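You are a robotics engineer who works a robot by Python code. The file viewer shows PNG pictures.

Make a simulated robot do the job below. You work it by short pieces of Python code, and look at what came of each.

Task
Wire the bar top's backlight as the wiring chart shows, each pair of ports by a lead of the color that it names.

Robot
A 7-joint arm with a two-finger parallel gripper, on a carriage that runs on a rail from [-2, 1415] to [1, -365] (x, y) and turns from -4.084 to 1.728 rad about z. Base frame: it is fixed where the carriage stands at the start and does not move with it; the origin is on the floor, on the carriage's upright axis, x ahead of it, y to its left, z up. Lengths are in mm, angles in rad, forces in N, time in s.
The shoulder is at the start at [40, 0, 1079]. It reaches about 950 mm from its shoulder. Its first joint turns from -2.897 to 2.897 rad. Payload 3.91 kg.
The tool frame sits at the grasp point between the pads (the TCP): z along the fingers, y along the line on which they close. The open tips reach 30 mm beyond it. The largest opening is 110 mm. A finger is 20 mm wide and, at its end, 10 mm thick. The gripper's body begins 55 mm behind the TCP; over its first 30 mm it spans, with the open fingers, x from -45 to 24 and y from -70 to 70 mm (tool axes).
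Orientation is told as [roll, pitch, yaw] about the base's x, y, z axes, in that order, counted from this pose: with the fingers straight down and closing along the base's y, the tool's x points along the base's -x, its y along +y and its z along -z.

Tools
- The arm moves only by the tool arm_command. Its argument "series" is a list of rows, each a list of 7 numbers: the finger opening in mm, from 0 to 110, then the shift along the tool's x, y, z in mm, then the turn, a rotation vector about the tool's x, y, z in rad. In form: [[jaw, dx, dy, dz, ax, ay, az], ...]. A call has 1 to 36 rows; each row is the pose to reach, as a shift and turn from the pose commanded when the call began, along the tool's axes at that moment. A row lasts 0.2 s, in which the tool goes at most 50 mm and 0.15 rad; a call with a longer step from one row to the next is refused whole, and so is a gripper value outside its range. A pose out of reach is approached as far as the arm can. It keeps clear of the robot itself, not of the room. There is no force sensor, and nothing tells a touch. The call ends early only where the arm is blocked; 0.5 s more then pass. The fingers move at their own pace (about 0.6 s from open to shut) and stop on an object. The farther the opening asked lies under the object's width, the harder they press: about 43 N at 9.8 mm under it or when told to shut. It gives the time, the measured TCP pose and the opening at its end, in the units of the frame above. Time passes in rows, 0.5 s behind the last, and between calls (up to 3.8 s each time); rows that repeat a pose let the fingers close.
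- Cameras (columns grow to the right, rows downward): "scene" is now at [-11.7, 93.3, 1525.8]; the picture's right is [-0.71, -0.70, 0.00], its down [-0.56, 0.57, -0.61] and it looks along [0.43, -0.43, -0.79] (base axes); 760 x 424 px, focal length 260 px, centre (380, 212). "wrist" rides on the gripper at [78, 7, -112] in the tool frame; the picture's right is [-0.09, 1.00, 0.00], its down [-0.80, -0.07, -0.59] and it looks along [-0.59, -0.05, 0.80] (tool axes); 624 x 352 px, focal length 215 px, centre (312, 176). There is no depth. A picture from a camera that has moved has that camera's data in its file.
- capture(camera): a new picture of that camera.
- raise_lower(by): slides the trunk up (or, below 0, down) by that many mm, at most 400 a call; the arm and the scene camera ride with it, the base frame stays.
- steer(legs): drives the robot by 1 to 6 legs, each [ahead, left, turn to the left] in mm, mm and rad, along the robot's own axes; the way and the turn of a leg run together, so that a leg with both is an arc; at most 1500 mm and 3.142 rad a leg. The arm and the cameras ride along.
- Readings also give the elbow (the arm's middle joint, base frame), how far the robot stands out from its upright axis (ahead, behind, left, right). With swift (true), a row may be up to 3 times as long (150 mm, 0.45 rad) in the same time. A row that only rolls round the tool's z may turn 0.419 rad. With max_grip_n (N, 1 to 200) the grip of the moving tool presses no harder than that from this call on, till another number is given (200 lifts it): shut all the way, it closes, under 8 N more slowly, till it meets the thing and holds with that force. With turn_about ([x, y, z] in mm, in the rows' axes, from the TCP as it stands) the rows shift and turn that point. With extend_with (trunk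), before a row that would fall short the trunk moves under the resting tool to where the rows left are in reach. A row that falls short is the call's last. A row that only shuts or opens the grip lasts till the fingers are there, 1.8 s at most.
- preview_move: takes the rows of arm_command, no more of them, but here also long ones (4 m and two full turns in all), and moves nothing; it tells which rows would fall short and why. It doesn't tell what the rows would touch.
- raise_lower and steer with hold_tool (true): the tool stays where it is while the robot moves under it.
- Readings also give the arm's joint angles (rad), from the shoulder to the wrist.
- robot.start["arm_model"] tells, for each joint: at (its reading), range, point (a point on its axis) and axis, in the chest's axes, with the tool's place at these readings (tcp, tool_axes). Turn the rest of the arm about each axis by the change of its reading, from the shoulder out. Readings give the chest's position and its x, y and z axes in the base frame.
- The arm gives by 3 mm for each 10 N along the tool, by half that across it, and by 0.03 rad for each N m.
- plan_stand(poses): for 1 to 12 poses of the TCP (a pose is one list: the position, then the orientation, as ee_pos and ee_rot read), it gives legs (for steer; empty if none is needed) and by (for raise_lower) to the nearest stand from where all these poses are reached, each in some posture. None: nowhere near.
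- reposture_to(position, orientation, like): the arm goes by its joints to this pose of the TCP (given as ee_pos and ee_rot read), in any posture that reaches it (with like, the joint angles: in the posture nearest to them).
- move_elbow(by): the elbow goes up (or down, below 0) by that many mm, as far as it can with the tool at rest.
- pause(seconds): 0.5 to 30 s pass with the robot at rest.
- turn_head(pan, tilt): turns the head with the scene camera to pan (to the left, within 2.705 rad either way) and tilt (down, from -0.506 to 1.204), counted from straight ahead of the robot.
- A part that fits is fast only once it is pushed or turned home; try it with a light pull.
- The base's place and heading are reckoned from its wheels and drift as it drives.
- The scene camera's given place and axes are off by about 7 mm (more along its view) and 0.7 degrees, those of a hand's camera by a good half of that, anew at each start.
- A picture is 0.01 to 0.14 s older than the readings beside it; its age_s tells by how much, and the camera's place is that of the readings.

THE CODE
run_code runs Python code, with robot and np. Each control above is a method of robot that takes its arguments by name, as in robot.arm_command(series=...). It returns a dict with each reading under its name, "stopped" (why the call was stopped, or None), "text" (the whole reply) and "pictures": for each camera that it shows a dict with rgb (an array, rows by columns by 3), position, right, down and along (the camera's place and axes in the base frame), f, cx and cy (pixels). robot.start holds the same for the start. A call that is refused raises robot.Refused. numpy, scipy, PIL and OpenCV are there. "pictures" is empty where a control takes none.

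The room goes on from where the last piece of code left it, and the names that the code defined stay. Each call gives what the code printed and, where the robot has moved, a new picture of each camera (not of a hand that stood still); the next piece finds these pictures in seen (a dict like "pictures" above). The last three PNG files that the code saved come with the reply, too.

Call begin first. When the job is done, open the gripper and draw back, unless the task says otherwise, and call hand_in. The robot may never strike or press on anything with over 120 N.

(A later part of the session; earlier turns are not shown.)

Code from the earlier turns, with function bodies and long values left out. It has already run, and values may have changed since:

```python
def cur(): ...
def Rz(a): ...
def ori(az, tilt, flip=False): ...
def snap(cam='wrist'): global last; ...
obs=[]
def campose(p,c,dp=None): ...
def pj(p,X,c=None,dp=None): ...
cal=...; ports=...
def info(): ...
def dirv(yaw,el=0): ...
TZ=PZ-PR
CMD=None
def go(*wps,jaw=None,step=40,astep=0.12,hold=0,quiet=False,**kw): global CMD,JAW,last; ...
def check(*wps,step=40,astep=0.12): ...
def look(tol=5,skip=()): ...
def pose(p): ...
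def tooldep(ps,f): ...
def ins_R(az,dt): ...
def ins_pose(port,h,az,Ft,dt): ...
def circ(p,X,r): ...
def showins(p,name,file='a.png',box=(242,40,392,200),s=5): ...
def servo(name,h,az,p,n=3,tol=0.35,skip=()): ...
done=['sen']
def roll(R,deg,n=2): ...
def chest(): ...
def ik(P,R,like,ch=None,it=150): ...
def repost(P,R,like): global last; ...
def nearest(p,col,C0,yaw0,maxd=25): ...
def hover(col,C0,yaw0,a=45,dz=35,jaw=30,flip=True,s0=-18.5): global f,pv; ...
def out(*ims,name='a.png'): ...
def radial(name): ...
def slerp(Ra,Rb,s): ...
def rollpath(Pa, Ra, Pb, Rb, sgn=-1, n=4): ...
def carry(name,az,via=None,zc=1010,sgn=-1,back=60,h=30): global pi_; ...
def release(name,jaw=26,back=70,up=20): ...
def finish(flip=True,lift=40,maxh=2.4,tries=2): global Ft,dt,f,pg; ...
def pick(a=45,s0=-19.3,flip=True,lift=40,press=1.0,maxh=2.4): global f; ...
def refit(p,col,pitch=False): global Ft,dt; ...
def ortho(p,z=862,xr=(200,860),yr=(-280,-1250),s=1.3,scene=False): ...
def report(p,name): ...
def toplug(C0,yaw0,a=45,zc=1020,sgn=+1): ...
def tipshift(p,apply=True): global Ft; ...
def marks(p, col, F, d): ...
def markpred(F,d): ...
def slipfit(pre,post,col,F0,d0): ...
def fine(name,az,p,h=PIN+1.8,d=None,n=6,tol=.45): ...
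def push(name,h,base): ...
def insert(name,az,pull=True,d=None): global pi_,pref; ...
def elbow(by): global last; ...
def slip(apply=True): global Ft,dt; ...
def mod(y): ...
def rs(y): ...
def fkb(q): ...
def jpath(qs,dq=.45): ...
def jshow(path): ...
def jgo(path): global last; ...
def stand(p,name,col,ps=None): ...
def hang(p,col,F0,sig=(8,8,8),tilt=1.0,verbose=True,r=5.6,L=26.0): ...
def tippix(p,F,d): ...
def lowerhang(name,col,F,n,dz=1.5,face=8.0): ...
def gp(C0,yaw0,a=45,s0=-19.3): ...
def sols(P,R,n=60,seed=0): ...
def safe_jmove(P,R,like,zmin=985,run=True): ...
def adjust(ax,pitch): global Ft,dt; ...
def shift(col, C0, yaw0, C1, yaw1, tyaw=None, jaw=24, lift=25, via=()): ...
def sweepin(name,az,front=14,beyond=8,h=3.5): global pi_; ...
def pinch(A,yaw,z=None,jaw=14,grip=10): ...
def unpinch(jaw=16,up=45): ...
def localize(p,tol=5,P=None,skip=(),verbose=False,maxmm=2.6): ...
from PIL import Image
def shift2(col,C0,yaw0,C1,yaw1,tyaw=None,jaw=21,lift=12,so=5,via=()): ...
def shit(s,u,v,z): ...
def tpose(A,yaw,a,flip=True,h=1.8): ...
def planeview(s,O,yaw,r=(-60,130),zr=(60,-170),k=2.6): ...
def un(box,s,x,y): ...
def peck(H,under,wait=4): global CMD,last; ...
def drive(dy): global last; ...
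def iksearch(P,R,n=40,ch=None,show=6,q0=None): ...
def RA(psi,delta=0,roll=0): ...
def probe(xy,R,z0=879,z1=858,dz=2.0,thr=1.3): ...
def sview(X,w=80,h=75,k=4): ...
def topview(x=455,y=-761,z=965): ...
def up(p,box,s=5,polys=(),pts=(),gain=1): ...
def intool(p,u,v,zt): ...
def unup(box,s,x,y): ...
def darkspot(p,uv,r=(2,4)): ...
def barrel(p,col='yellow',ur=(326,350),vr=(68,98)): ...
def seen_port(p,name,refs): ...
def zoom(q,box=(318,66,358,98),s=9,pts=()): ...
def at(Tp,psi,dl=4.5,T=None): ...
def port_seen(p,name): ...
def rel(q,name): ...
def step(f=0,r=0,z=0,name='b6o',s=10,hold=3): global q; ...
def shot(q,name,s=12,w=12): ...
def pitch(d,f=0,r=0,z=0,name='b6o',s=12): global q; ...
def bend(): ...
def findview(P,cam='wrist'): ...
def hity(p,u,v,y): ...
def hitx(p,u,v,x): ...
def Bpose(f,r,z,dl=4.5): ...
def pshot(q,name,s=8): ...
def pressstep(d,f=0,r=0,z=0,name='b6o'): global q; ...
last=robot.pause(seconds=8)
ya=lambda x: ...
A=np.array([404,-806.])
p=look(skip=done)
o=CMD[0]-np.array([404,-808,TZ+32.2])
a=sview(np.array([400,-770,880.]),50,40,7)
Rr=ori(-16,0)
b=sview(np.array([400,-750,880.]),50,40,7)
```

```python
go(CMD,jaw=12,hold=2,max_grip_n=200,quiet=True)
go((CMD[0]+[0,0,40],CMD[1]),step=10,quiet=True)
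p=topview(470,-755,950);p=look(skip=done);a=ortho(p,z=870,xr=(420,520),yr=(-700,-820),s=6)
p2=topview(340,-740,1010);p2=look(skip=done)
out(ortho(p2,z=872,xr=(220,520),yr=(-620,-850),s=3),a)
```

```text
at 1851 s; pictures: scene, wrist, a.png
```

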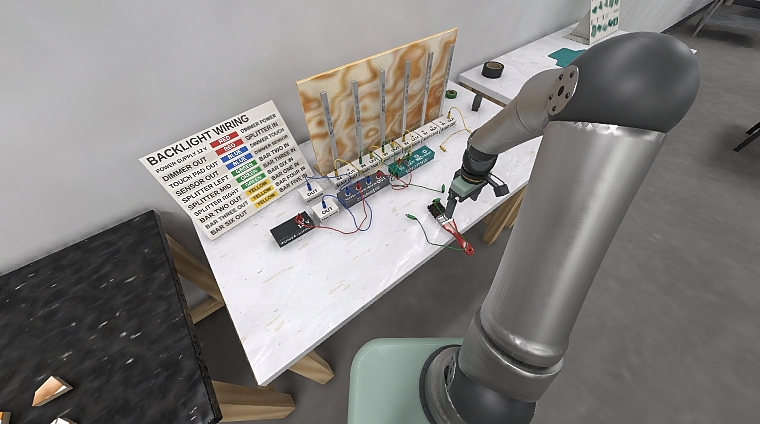

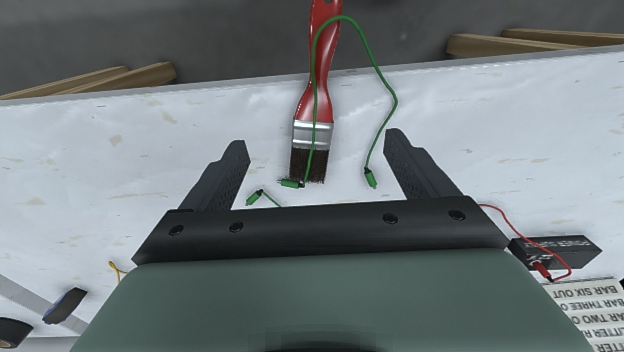

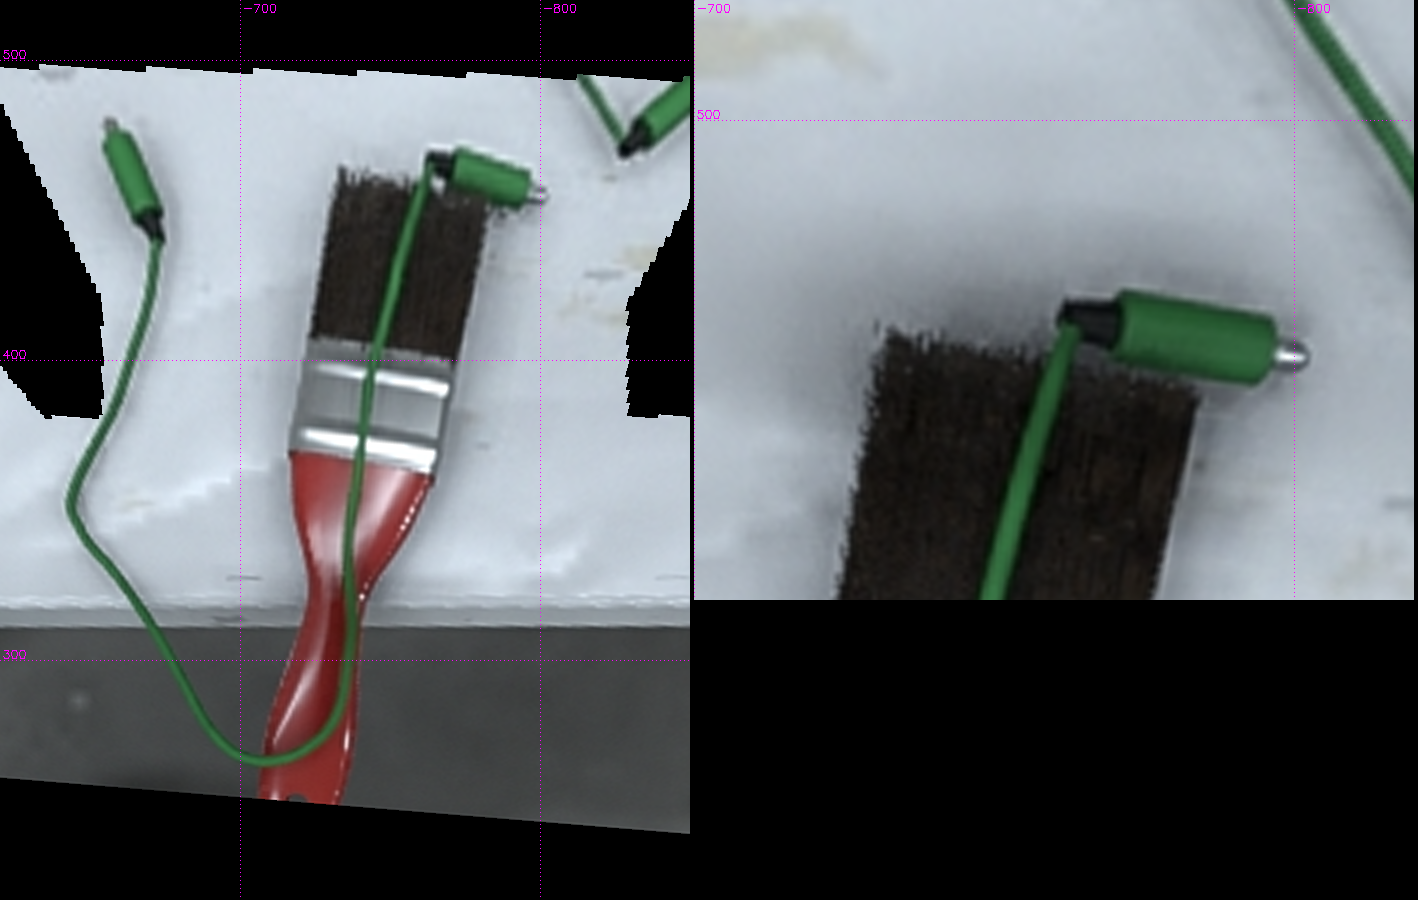

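```python
go((np.r_[385,-741.5,985],ori(-5,0)),jaw=14,step=30,quiet=True)
pinch([385,-741.5],-5,z=876.8,jaw=14,grip=15)
p=snap();out(p['rgb'])
```

```text
pinch gap 2.5
at 1855 s; pictures: scene, wrist, a.png
```

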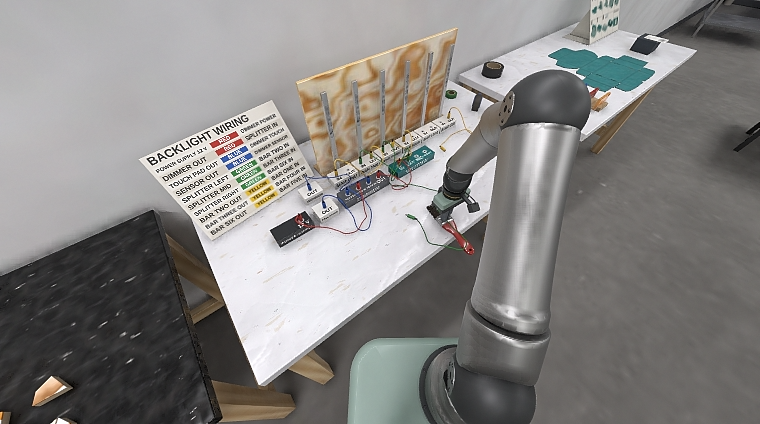

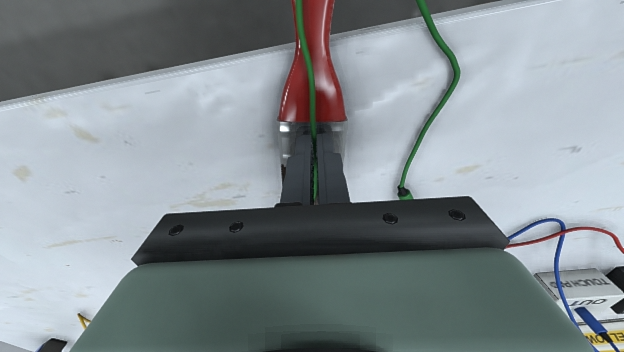

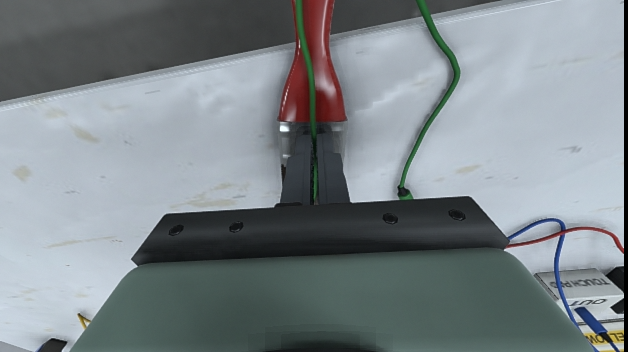

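```python
P0=CMD[0].copy();R0_=CMD[1].copy();Rn=Rz(-4)@R0_
go((P0+[0,0,4],R0_),(P0+[-3,6,4],Rn),(P0+[-3,6,1],Rn),step=3,hold=2,quiet=True)
c=snap()['rgb']
go(CMD,jaw=12,hold=2,max_grip_n=200,quiet=True)
go((CMD[0]+[0,0,40],CMD[1]),step=10,quiet=True)
p=topview(470,-755,950);p=look(skip=done);a=ortho(p,z=870,xr=(420,520),yr=(-700,-820),s=6)
p2=topview(340,-740,1010);p2=look(skip=done)
out(ortho(p2,z=872,xr=(220,520),yr=(-620,-850),s=3),a)
```

```text
at 1863 s; pictures: scene, wrist, a.png
```

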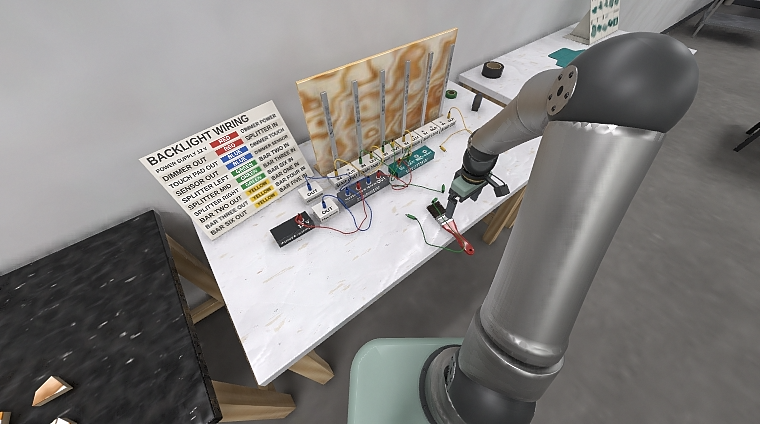

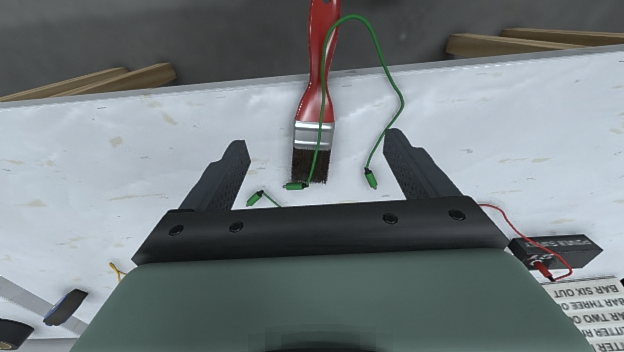

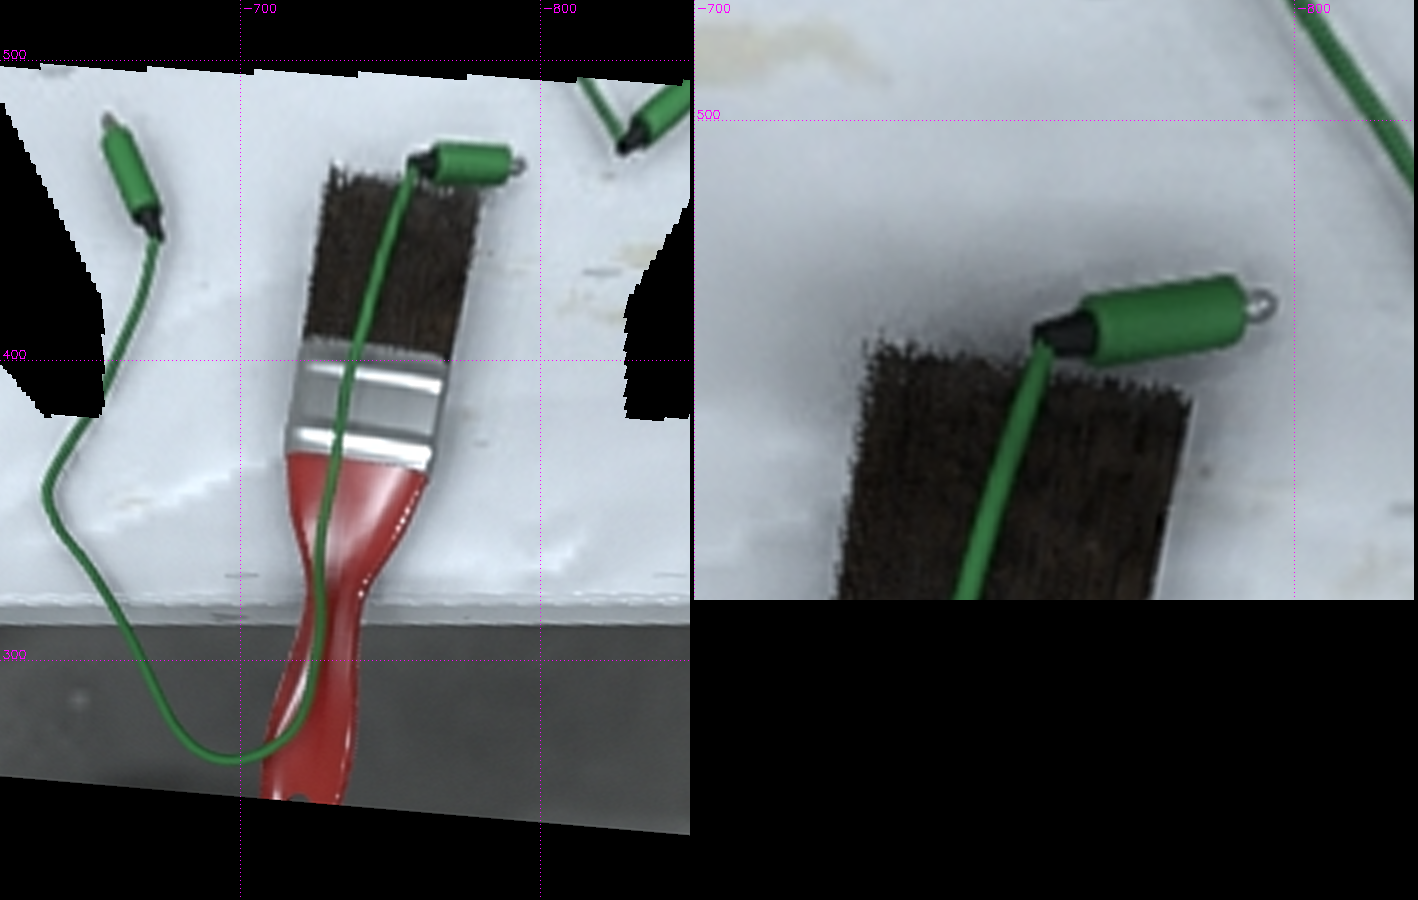

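```python
import linecache
fn=RA.__code__.co_filename;print(fn, pitch.__code__.co_filename, topview.__code__.co_filename)
ks=[k for k in linecache.cache if k.startswith(fn[:4])];print(len(ks),ks[-5:])
```

```text
code148 code199 code161
247 ['code242', 'code243', 'code244', 'code245', 'code246']
at 1863 s; pictures: none, as the robot has not moved
```

```python
psi=-9.3;RAc=RA(psi);Tg=np.array([311,-730.3,870.5])-RAc[:,2]*30
go(([340,-760,1050.],ori(0,0)),jaw=60,step=25,quiet=True)
pre=Tg+[-60,-70,140];S=iksearch(pre,RAc,n=16,show=2,q0=np.array([1.1,1.0,0.3,2.1,-1.6,-1.1,-1.7]))
safe_jmove(pre,RAc,S[0],zmin=985,run=False)
```

```text
[ 1.33  0.91  0.4   2.23 -1.58 -1.26 -1.53] margin 0.33 elbow [ -83. -694. 1351.] wrist [  19. -762. 1010.]
[ 1.51  0.99  0.6   2.23 -1.66 -1.08 -1.52] margin 0.33 elbow [-138. -683. 1327.] wrist [  19. -762. 1010.]
to [ 1.33  0.91  0.4   2.23 -1.58 -1.26 -1.53] ik err 0.0 hand box [ 221. -909.  996.] [ 338. -774. 1061.]
at 1864 s; pictures: scene, wrist
```

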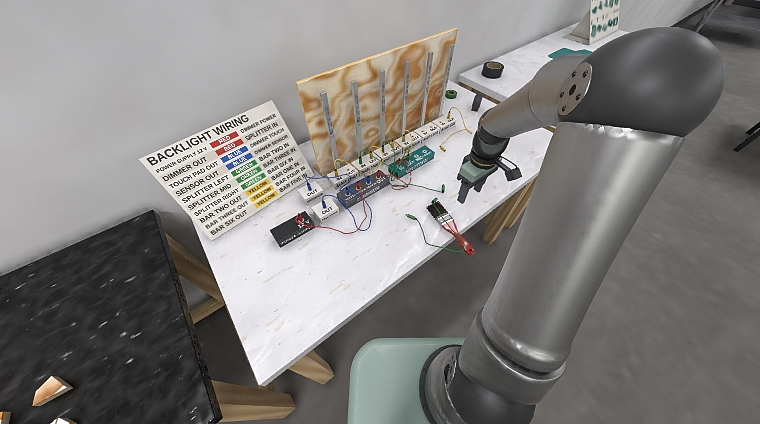

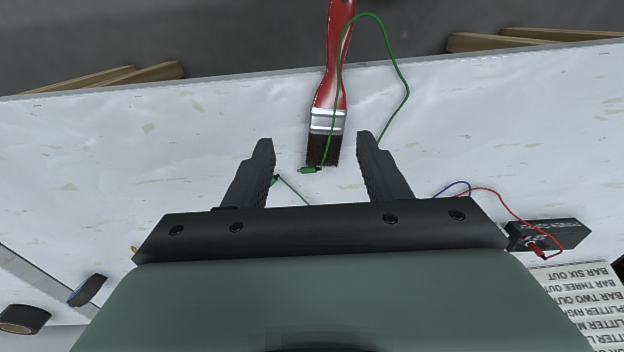

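```python
safe_jmove(pre,RAc,S[0],zmin=985)
B=Tg-RAc[:,2]*87
wps=[(B+[0,-30,90],RAc),(B,RAc),(Tg,RAc)];check(*wps)
```

```text
to [ 1.33  0.91  0.4   2.23 -1.58 -1.26 -1.53] ik err 0.0 hand box [ 221. -909.  996.] [ 338. -774. 1061.]
q [1.328, 0.916, 0.407, 2.232, -1.573, -1.255, -1.541] elbow [-84.7, -697.0, 1348.3] chest [1.7, -369.1, 1144.0]
every row is in reach
at 1870 s; pictures: scene, wrist
```

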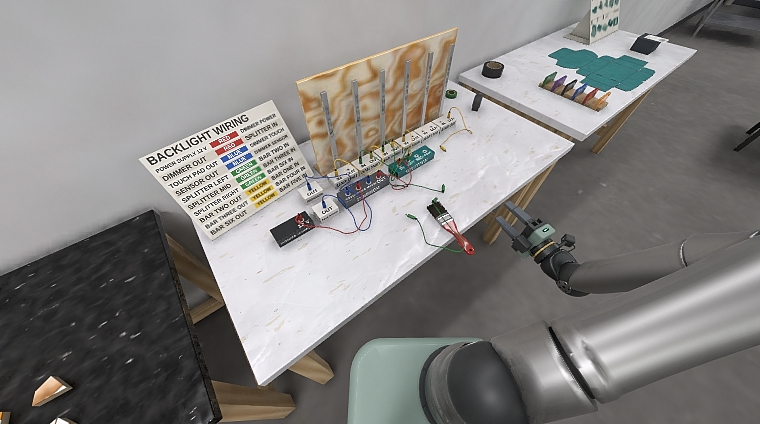

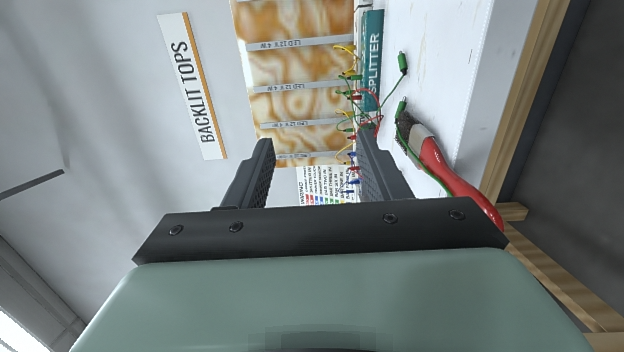

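```python
go(*wps[:2],step=20,hold=2);info()
p=snap();out(up(p,(232,40,392,230),5,pts=[pj(p,[234,-718,868]),pj(p,[459,-755,868]),pj(p,[320,-732,860])]))
```

```text
pos [195.1, -709.7, 871.0] err [-0.4  1.7  0.5] [-0.002  0.    -0.001] gap 59.3 q [ 1.35  1.3   0.24  2.22 -1.68 -1.28 -1.91]
q [1.354, 1.304, 0.244, 2.222, -1.684, -1.281, -1.908] elbow [-117.5, -739.9, 1209.5] chest [1.5, -369.1, 1144.0]
at 1873 s; pictures: scene, wrist, a.png
```

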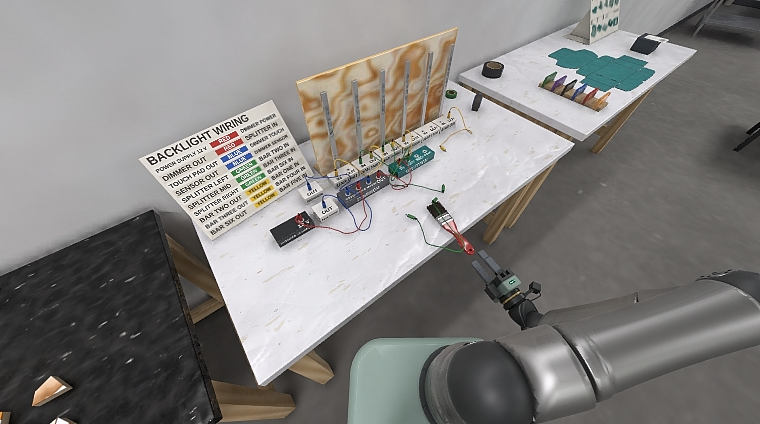

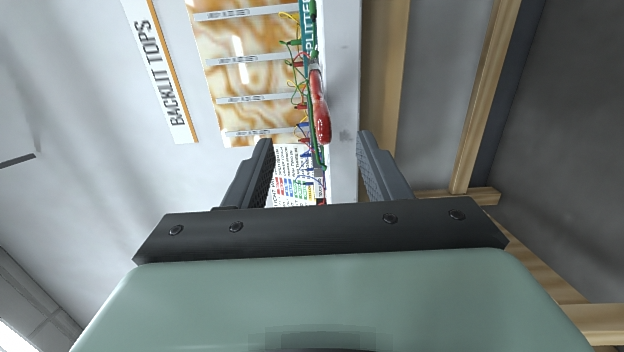

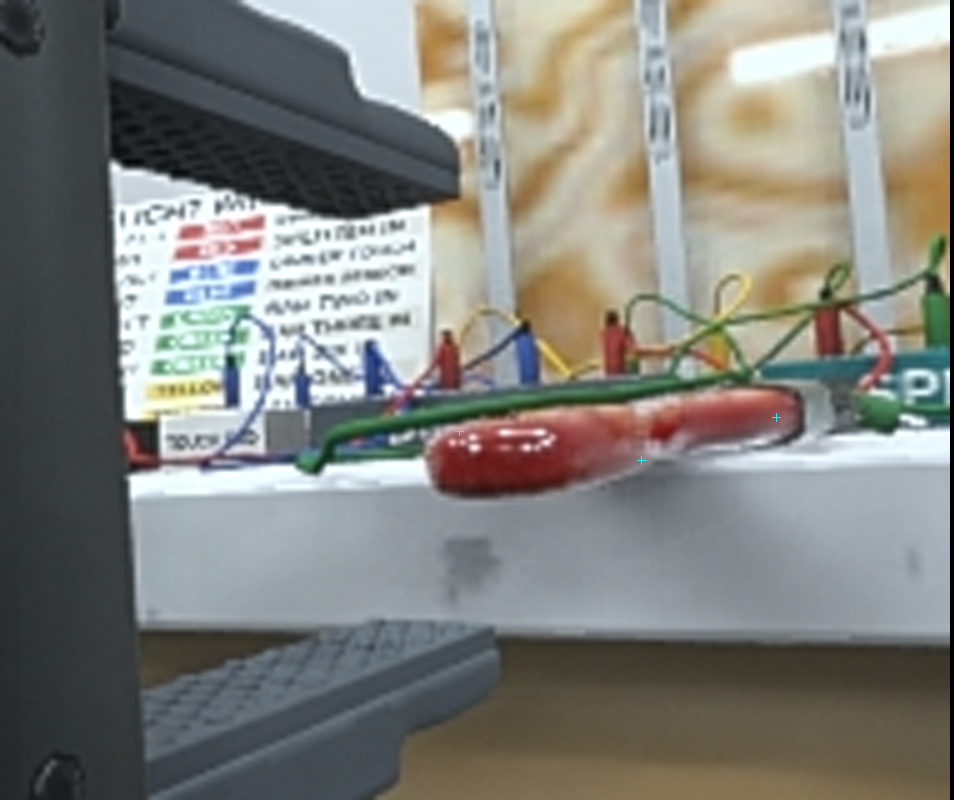

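```python
Tg[2]=867.3;o=CMD[0]-cur()[0]
go((Tg+o-RAc[:,2]*40,RAc),(Tg+o,RAc),jaw=56,step=12,hold=2);p1=snap()
go(CMD,jaw=0,hold=8,max_grip_n=6);p2=snap()
go(CMD,jaw=0,hold=4,max_grip_n=200);p3=snap()
Image.fromarray(np.vstack([up(q,(280,40,340,215),5,gain=1.2) for q in (p1,p2,p3)])).save('a.png')
out(sview(np.array([400,-745,880.]),50,45,7),name='b.png')
```

```text
pos [281.8, -726.1, 868.3] err [-0.   1.   1.5] [-0.002  0.    -0.001] gap 55.3 q [ 1.23  1.35  0.4   2.18 -1.48 -1.19 -1.95]
pos [281.2, -726.4, 869.7] err [-0.6  0.7  2.9] [ 0.007 -0.001  0.001] gap 17.5 q [ 1.23  1.35  0.4   2.18 -1.48 -1.19 -1.94]
pos [281.3, -725.1, 869.6] err [-0.5  2.   2.8] [ 0.006 -0.014  0.   ] gap 15.4 q [ 1.23  1.36  0.4   2.18 -1.49 -1.2  -1.94]
at 1884 s; pictures: scene, wrist, a.png, b.png
```

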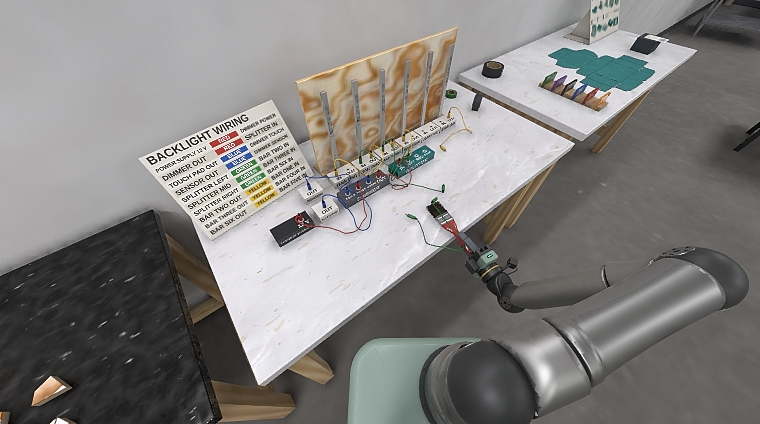

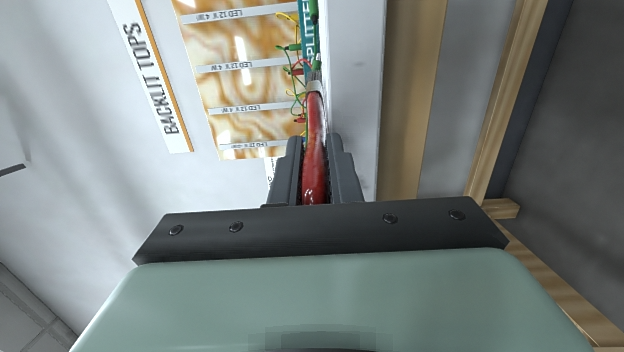

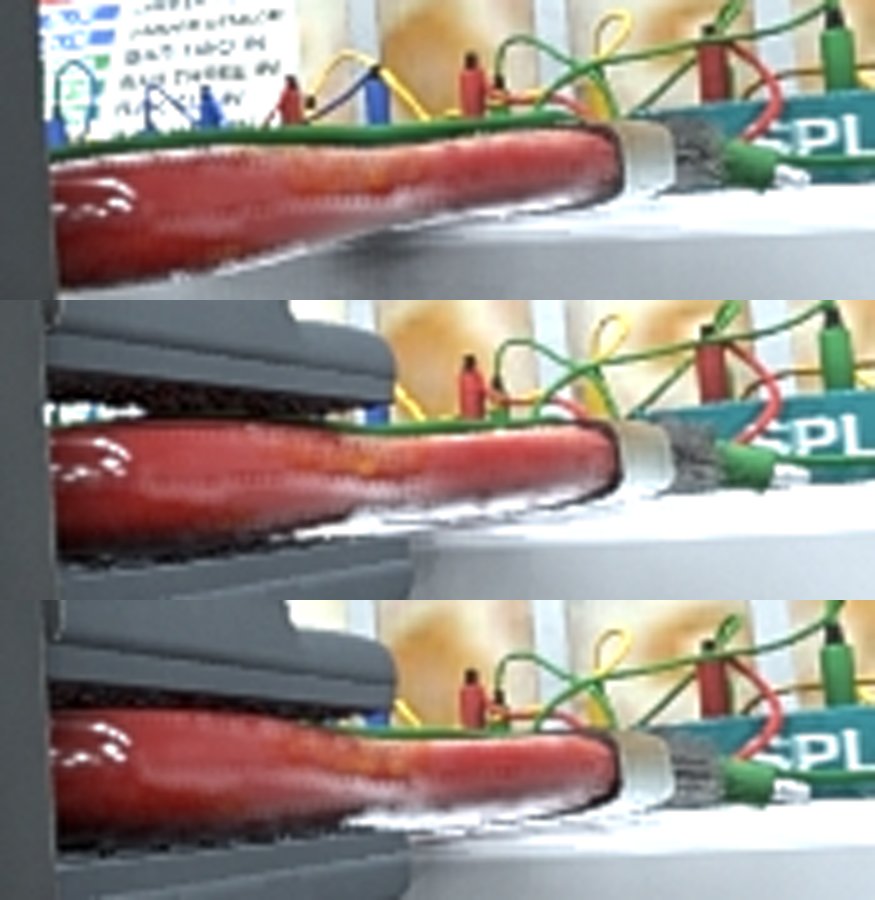

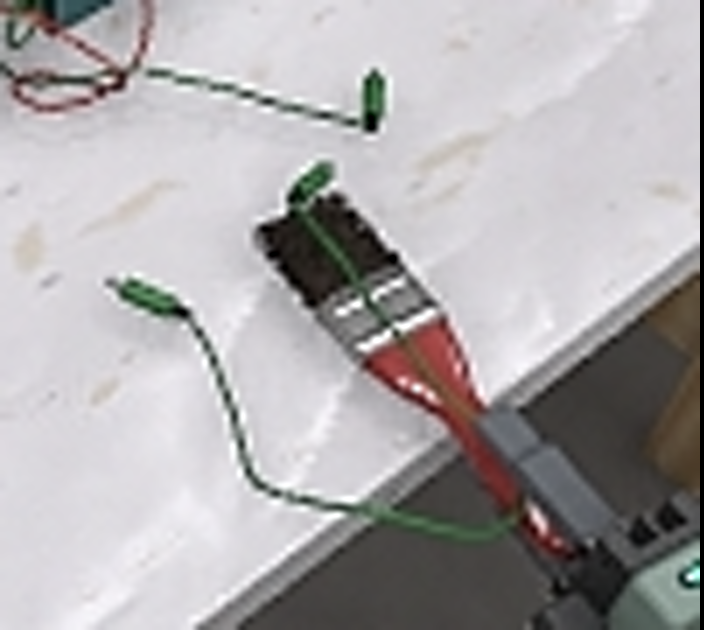

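```python
fw=dirv(psi);right=dirv(psi-90);P=CMD[0].copy()
for d,z in ((1.5,4),(3,6),(4,7),(0,4)):
    go((P+[0,0,z],RA(psi,d)),step=3,astep=.012,hold=3,quiet=True);print(d,last['finger_gap'],round(bend(),3),(cur()[0]-CMD[0]).round(1))
ims=[];sv=[]
for dz in (20,45,80):
    go((P+[-3,0,dz],RAc),step=5,hold=3,quiet=True);q=snap();ims.append(up(q,(290,30,370,160),6,gain=1.2));sv.append(sview([460,-755,860+dz],25,25,9))
print(last['finger_gap'])
Image.fromarray(np.vstack([np.hstack([a,np.pad(b,((0,30),(0,0),(0,0)))]) for a,b in zip(ims,sv)])).save('a.png')
```

```text
1.5 15.4 0.019 [-0.7  1.   1.9]
3 15.4 0.019 [-0.4  1.   3.2]
4 15.5 0.026 [-0.4  0.8  3.7]
0 15.4 0.009 [-2.4  0.2  1.2]
15.1
at 1898 s; pictures: scene, wrist, a.png
```

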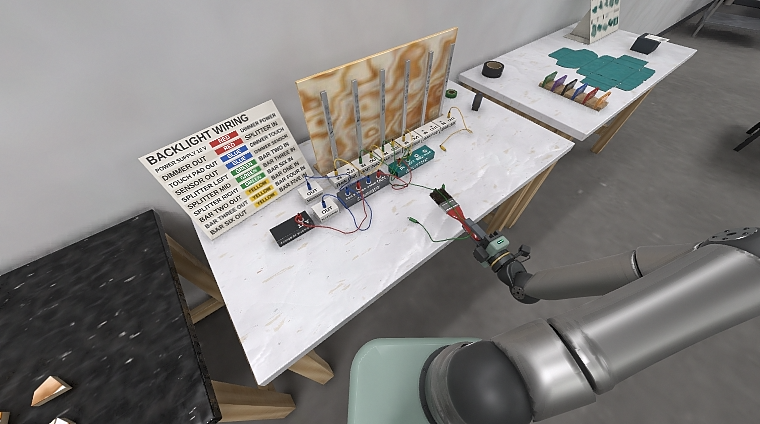

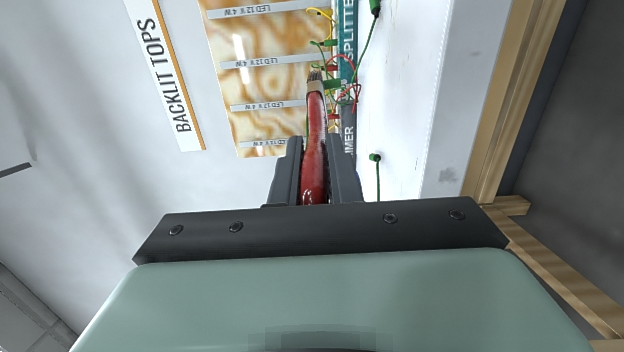

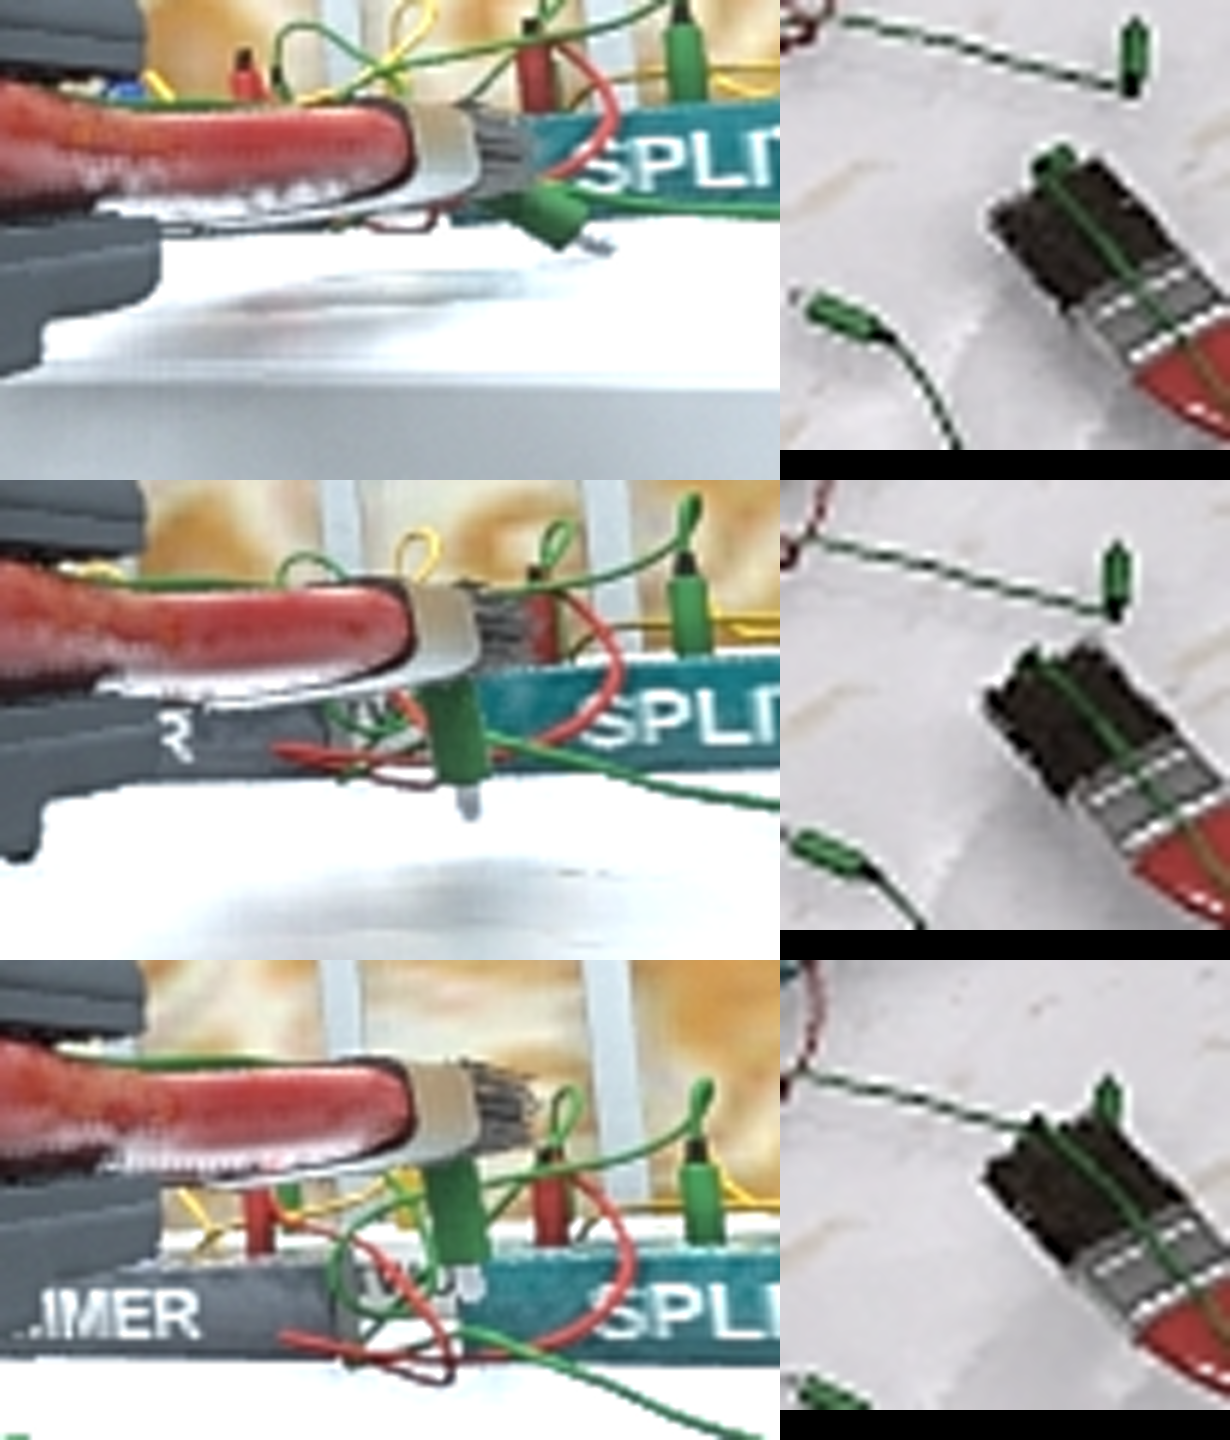

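```python
wps=[([295,-745,1020.],RAc),([320,-790,1150.],RA(-10)),([380,-900,1165.],RA(-14)),([440,-990,1165.],RA(-18))];check(*wps)
go(*wps,step=12,astep=.06,hold=3);last=robot.pause(seconds=5);info()
q=snap();out(up(q,(280,20,400,180),5,gain=1.2),sview(np.array([480,-1000,1030.]),60,70,5))
```

```text
every row is in reach
pos [416.3, -954.2, 1165.3] err [ 0.3 -0.2  0.3] [0.006 0.004 0.   ] gap 14.8 q [ 1.07  0.83  0.71  1.74 -1.27 -0.81 -1.15]
pos [440.6, -989.9, 1165.4] err [0.6 0.1 0.4] [ 0.002 -0.003  0.003] gap 14.7 q [ 0.99  0.9   0.69  1.58 -1.29 -0.75 -1.09]
q [0.993, 0.895, 0.689, 1.58, -1.29, -0.754, -1.093] elbow [33.9, -708.7, 1359.9] chest [1.2, -369.3, 1145.7]
at 1914 s; pictures: scene, wrist, a.png
```

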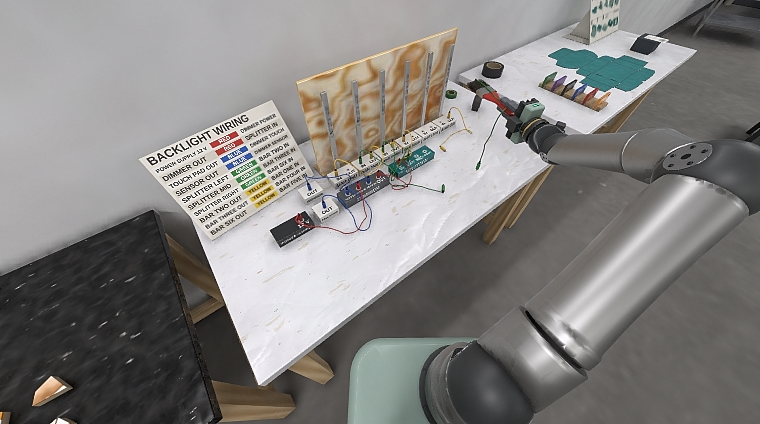

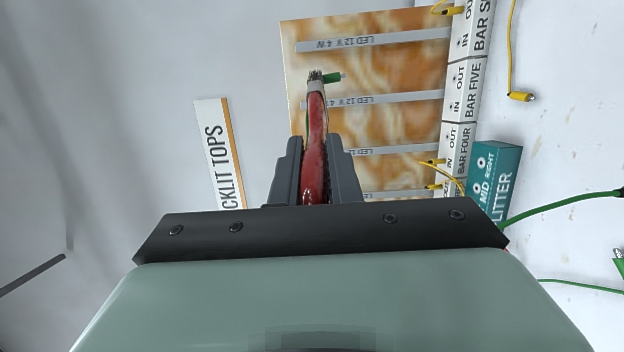

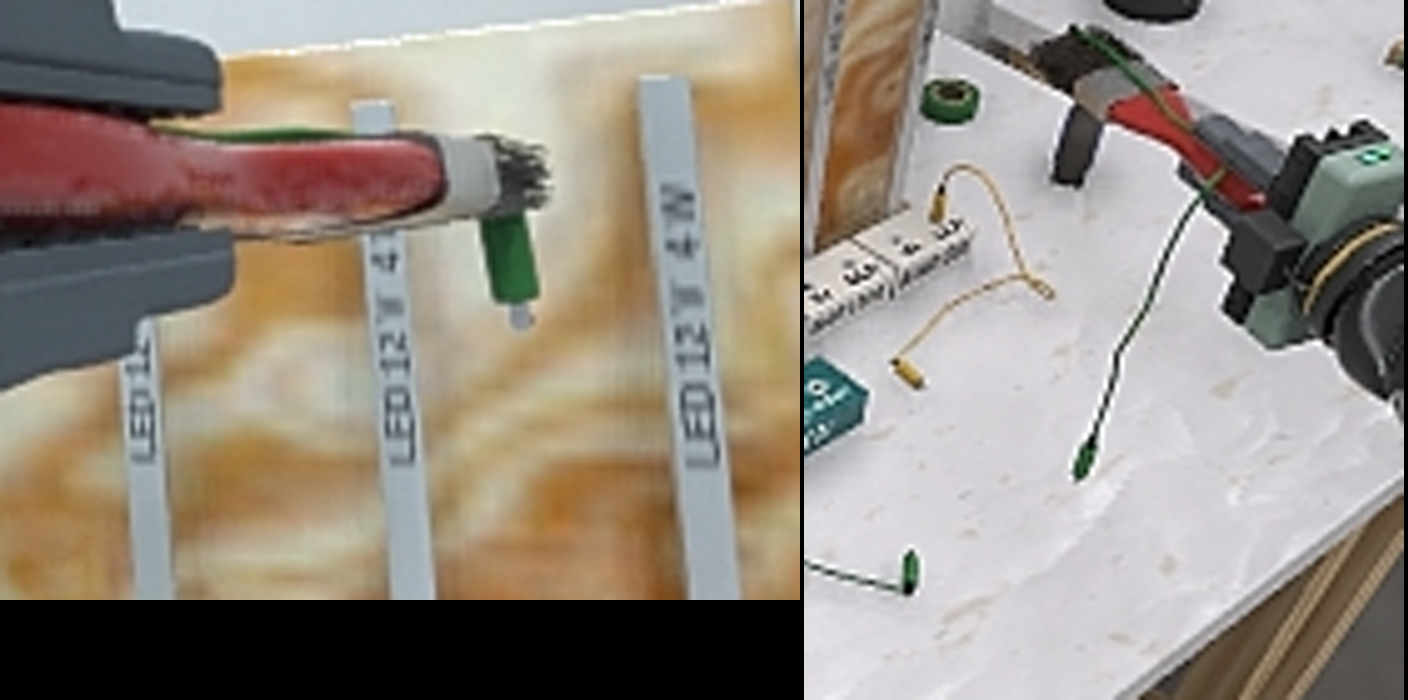

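```python
Tt=intool(q,*unup((280,20,400,180),5,523,330),189);print(Tt)
name='b6i';psi=-20;fw=dirv(psi);right=dirv(psi-90);Rw=RA(psi,4.5);Pw=ports[name]-Rw@Tt;print(Pw)
wps=[([445,-995,1120.],RA(-19,2)),([490,-1012,1065.],RA(-20,3)),(Pw+[-45,16,60],Rw),(Pw+[-10,4,26],Rw)];check(*wps,(Pw+[0,0,-12],Rw),(Pw+fw*40+[0,0,0],Rw))
go(*wps,step=10,astep=.06,hold=5);info();q=look(skip=done);print(q['nloc']);Pm,Rm=pose(q)
out(up(q,(300,30,400,150),8,pts=[pj(q,ports[n]) for n in ('b6i','b5o','b5i')]+[pj(q,Pm+Rm@Tt)]))
```

```text
[ 13.26397782  42.49697965 189.        ]
[  603.07521518 -1037.50891862   953.2293401 ]
every row is in reach
pos [591.5, -1031.3, 979.4] err [-1.6  2.2  0.2] [ 0.004 -0.     0.   ] gap 14.8 q [ 0.6   1.4   0.58  0.94 -1.32 -0.61 -1.08]
q [0.595, 1.401, 0.583, 0.944, -1.321, -0.606, -1.08] elbow [171.5, -745.7, 1176.8] chest [0.8, -369.9, 1144.8]
0
at 1923 s; pictures: scene, wrist, a.png
```

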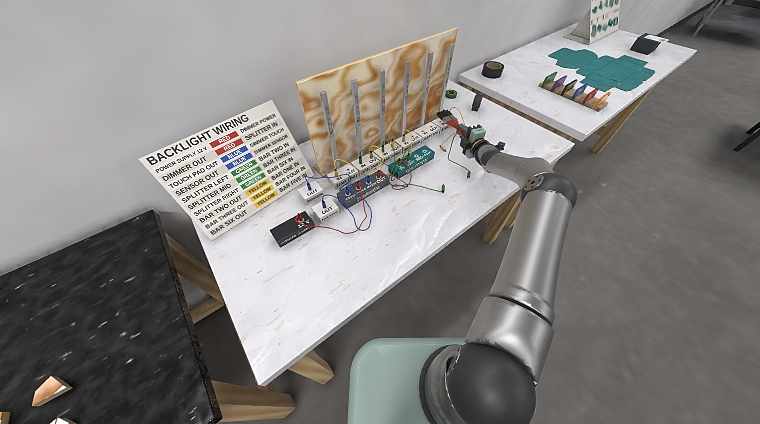

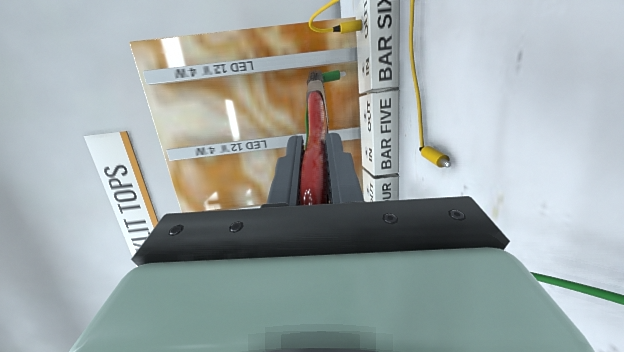

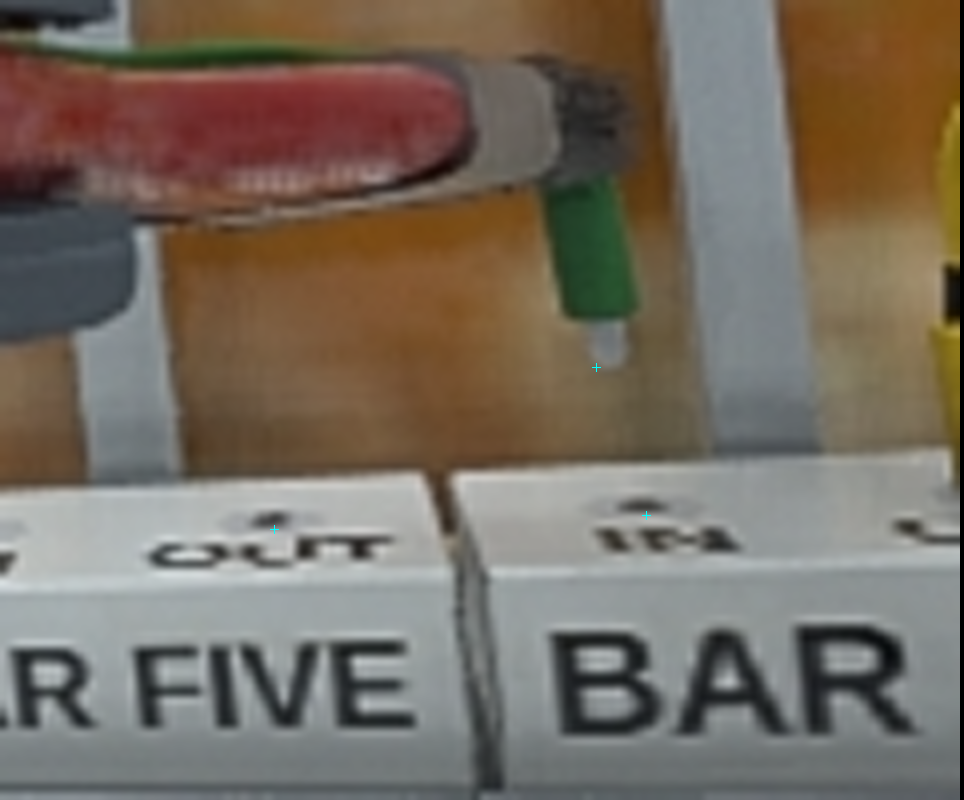

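```python
SH=np.array([-1.3,0.55]);Tt=intool(q,*unup((300,30,400,150),8,612,367),190);print(Tt)
def rayf(q,name='b6i'):
    d=port_seen(q,name)-campose(q,cal)[0];d[2]=0;return d/np.linalg.norm(d)
fr=rayf(q);print(fr@fw,fr@right)
e,t=rel(q,name);print(t)
go((CMD[0]-e+[0,0,10]-fr*8,Rw),step=4,hold=4,quiet=True);q=look(skip=list(ports));e,t=rel(q,name);print(t)
go((CMD[0]-e+[0,0,4]-fr*8,Rw),step=3,hold=4,quiet=True);q=look(skip=list(ports));e,t=rel(q,name);print(t,last['finger_gap']);Pm,Rm=pose(q)
u,v=pj(q,ports[name]).astype(int);box=(u-34,v-16,u+8,v+16);print(box);out(up(q,box,20,pts=[pj(q,Pm+Rm@Tt),pj(q,port_seen(q,name))]))
```

```text
[ 15.33568819  42.4365893  190.        ]
0.9802726443944737 -0.19765005097865715
[-12.    0.2  25.7]
[-6.5  1.8  8.1]
[-8.6  3.2  5. ] 14.7
(np.int64(315), np.int64(57), np.int64(357), np.int64(89))
at 1930 s; pictures: scene, wrist, a.png
```

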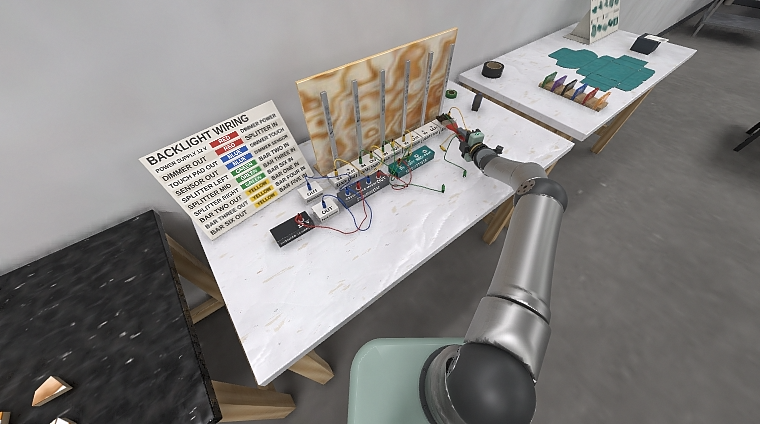

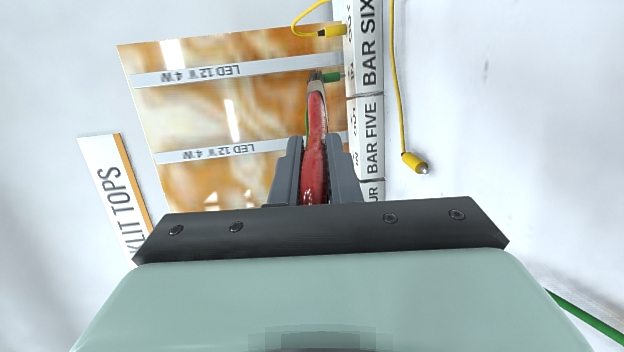

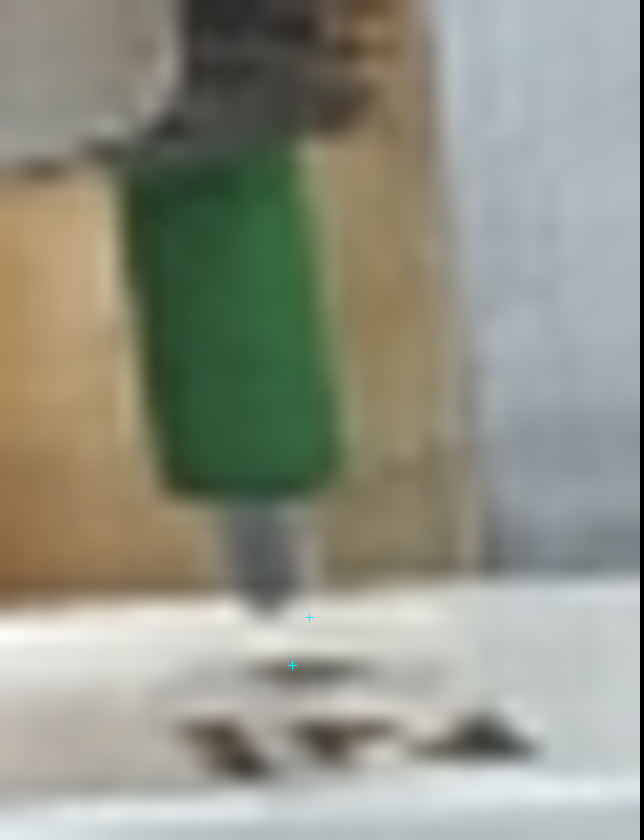

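```python
SH=SH+np.array([.25,-.7]);Tt=intool(q,*unup(box,20,273,620),190);print(Tt)
def tomove(a,b,h,name='b6i',s=14,hold=3):
    # put the hanging pin tip a along the camera ray's azimuth, b right of it, h above the port
    global q
    fr=rayf(q,name);rr=np.array([fr[1],-fr[0],0]);e,t=rel(q,name)
    go((CMD[0]-e+fr*a+rr*b+[0,0,h],CMD[1]),step=3,hold=hold,quiet=True);return obs(name,s)
def obs(name='b6i',s=14):
    global q
    q=look(skip=list(ports));fr=rayf(q,name);rr=np.array([fr[1],-fr[0],0]);e,t=rel(q,name);print(np.round([e@fr,e@rr,e[2]],1),'gap',last['finger_gap'],'bend',round(bend(),3))
    X=port_seen(q,name);u,v=pj(q,X).astype(int);Pm,Rm=pose(q)
    L=[pj(q,X+np.array([[0,0,z] for z in (8,26)])+sg*5.85*rr) for sg in (-1,1)]
    return up(q,(u-30,v-10,u+6,v+10),s,polys=L,pts=[pj(q,Pm+Rm@Tt)])
def nud(a=0,b=0,h=0,name='b6i',s=14,hold=3):
    fr=rayf(q,name);rr=np.array([fr[1],-fr[0],0]);go((CMD[0]+fr*a+rr*b+[0,0,h],CMD[1]),step=3,hold=hold,quiet=True);return obs(name,s)
ims=[tomove(-8,0,3,s=16),tomove(-8,0,1,s=16),nud(0,0,-1.5,s=16),nud(0,0,-1,s=16)];out(*ims)
```

```text
[ 13.1112851   42.62188588 190.        ]
[-7.9 -0.8  3.4] gap 14.7 bend -0.001
[-7.8  0.1  1.4] gap 14.9 bend -0.001
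[-7.7 -0.5 -0.5] gap 14.9 bend -0.001
[-7.   0.8 -2.6] gap 14.9 bend -0.001
at 1937 s; pictures: scene, wrist, a.png
```

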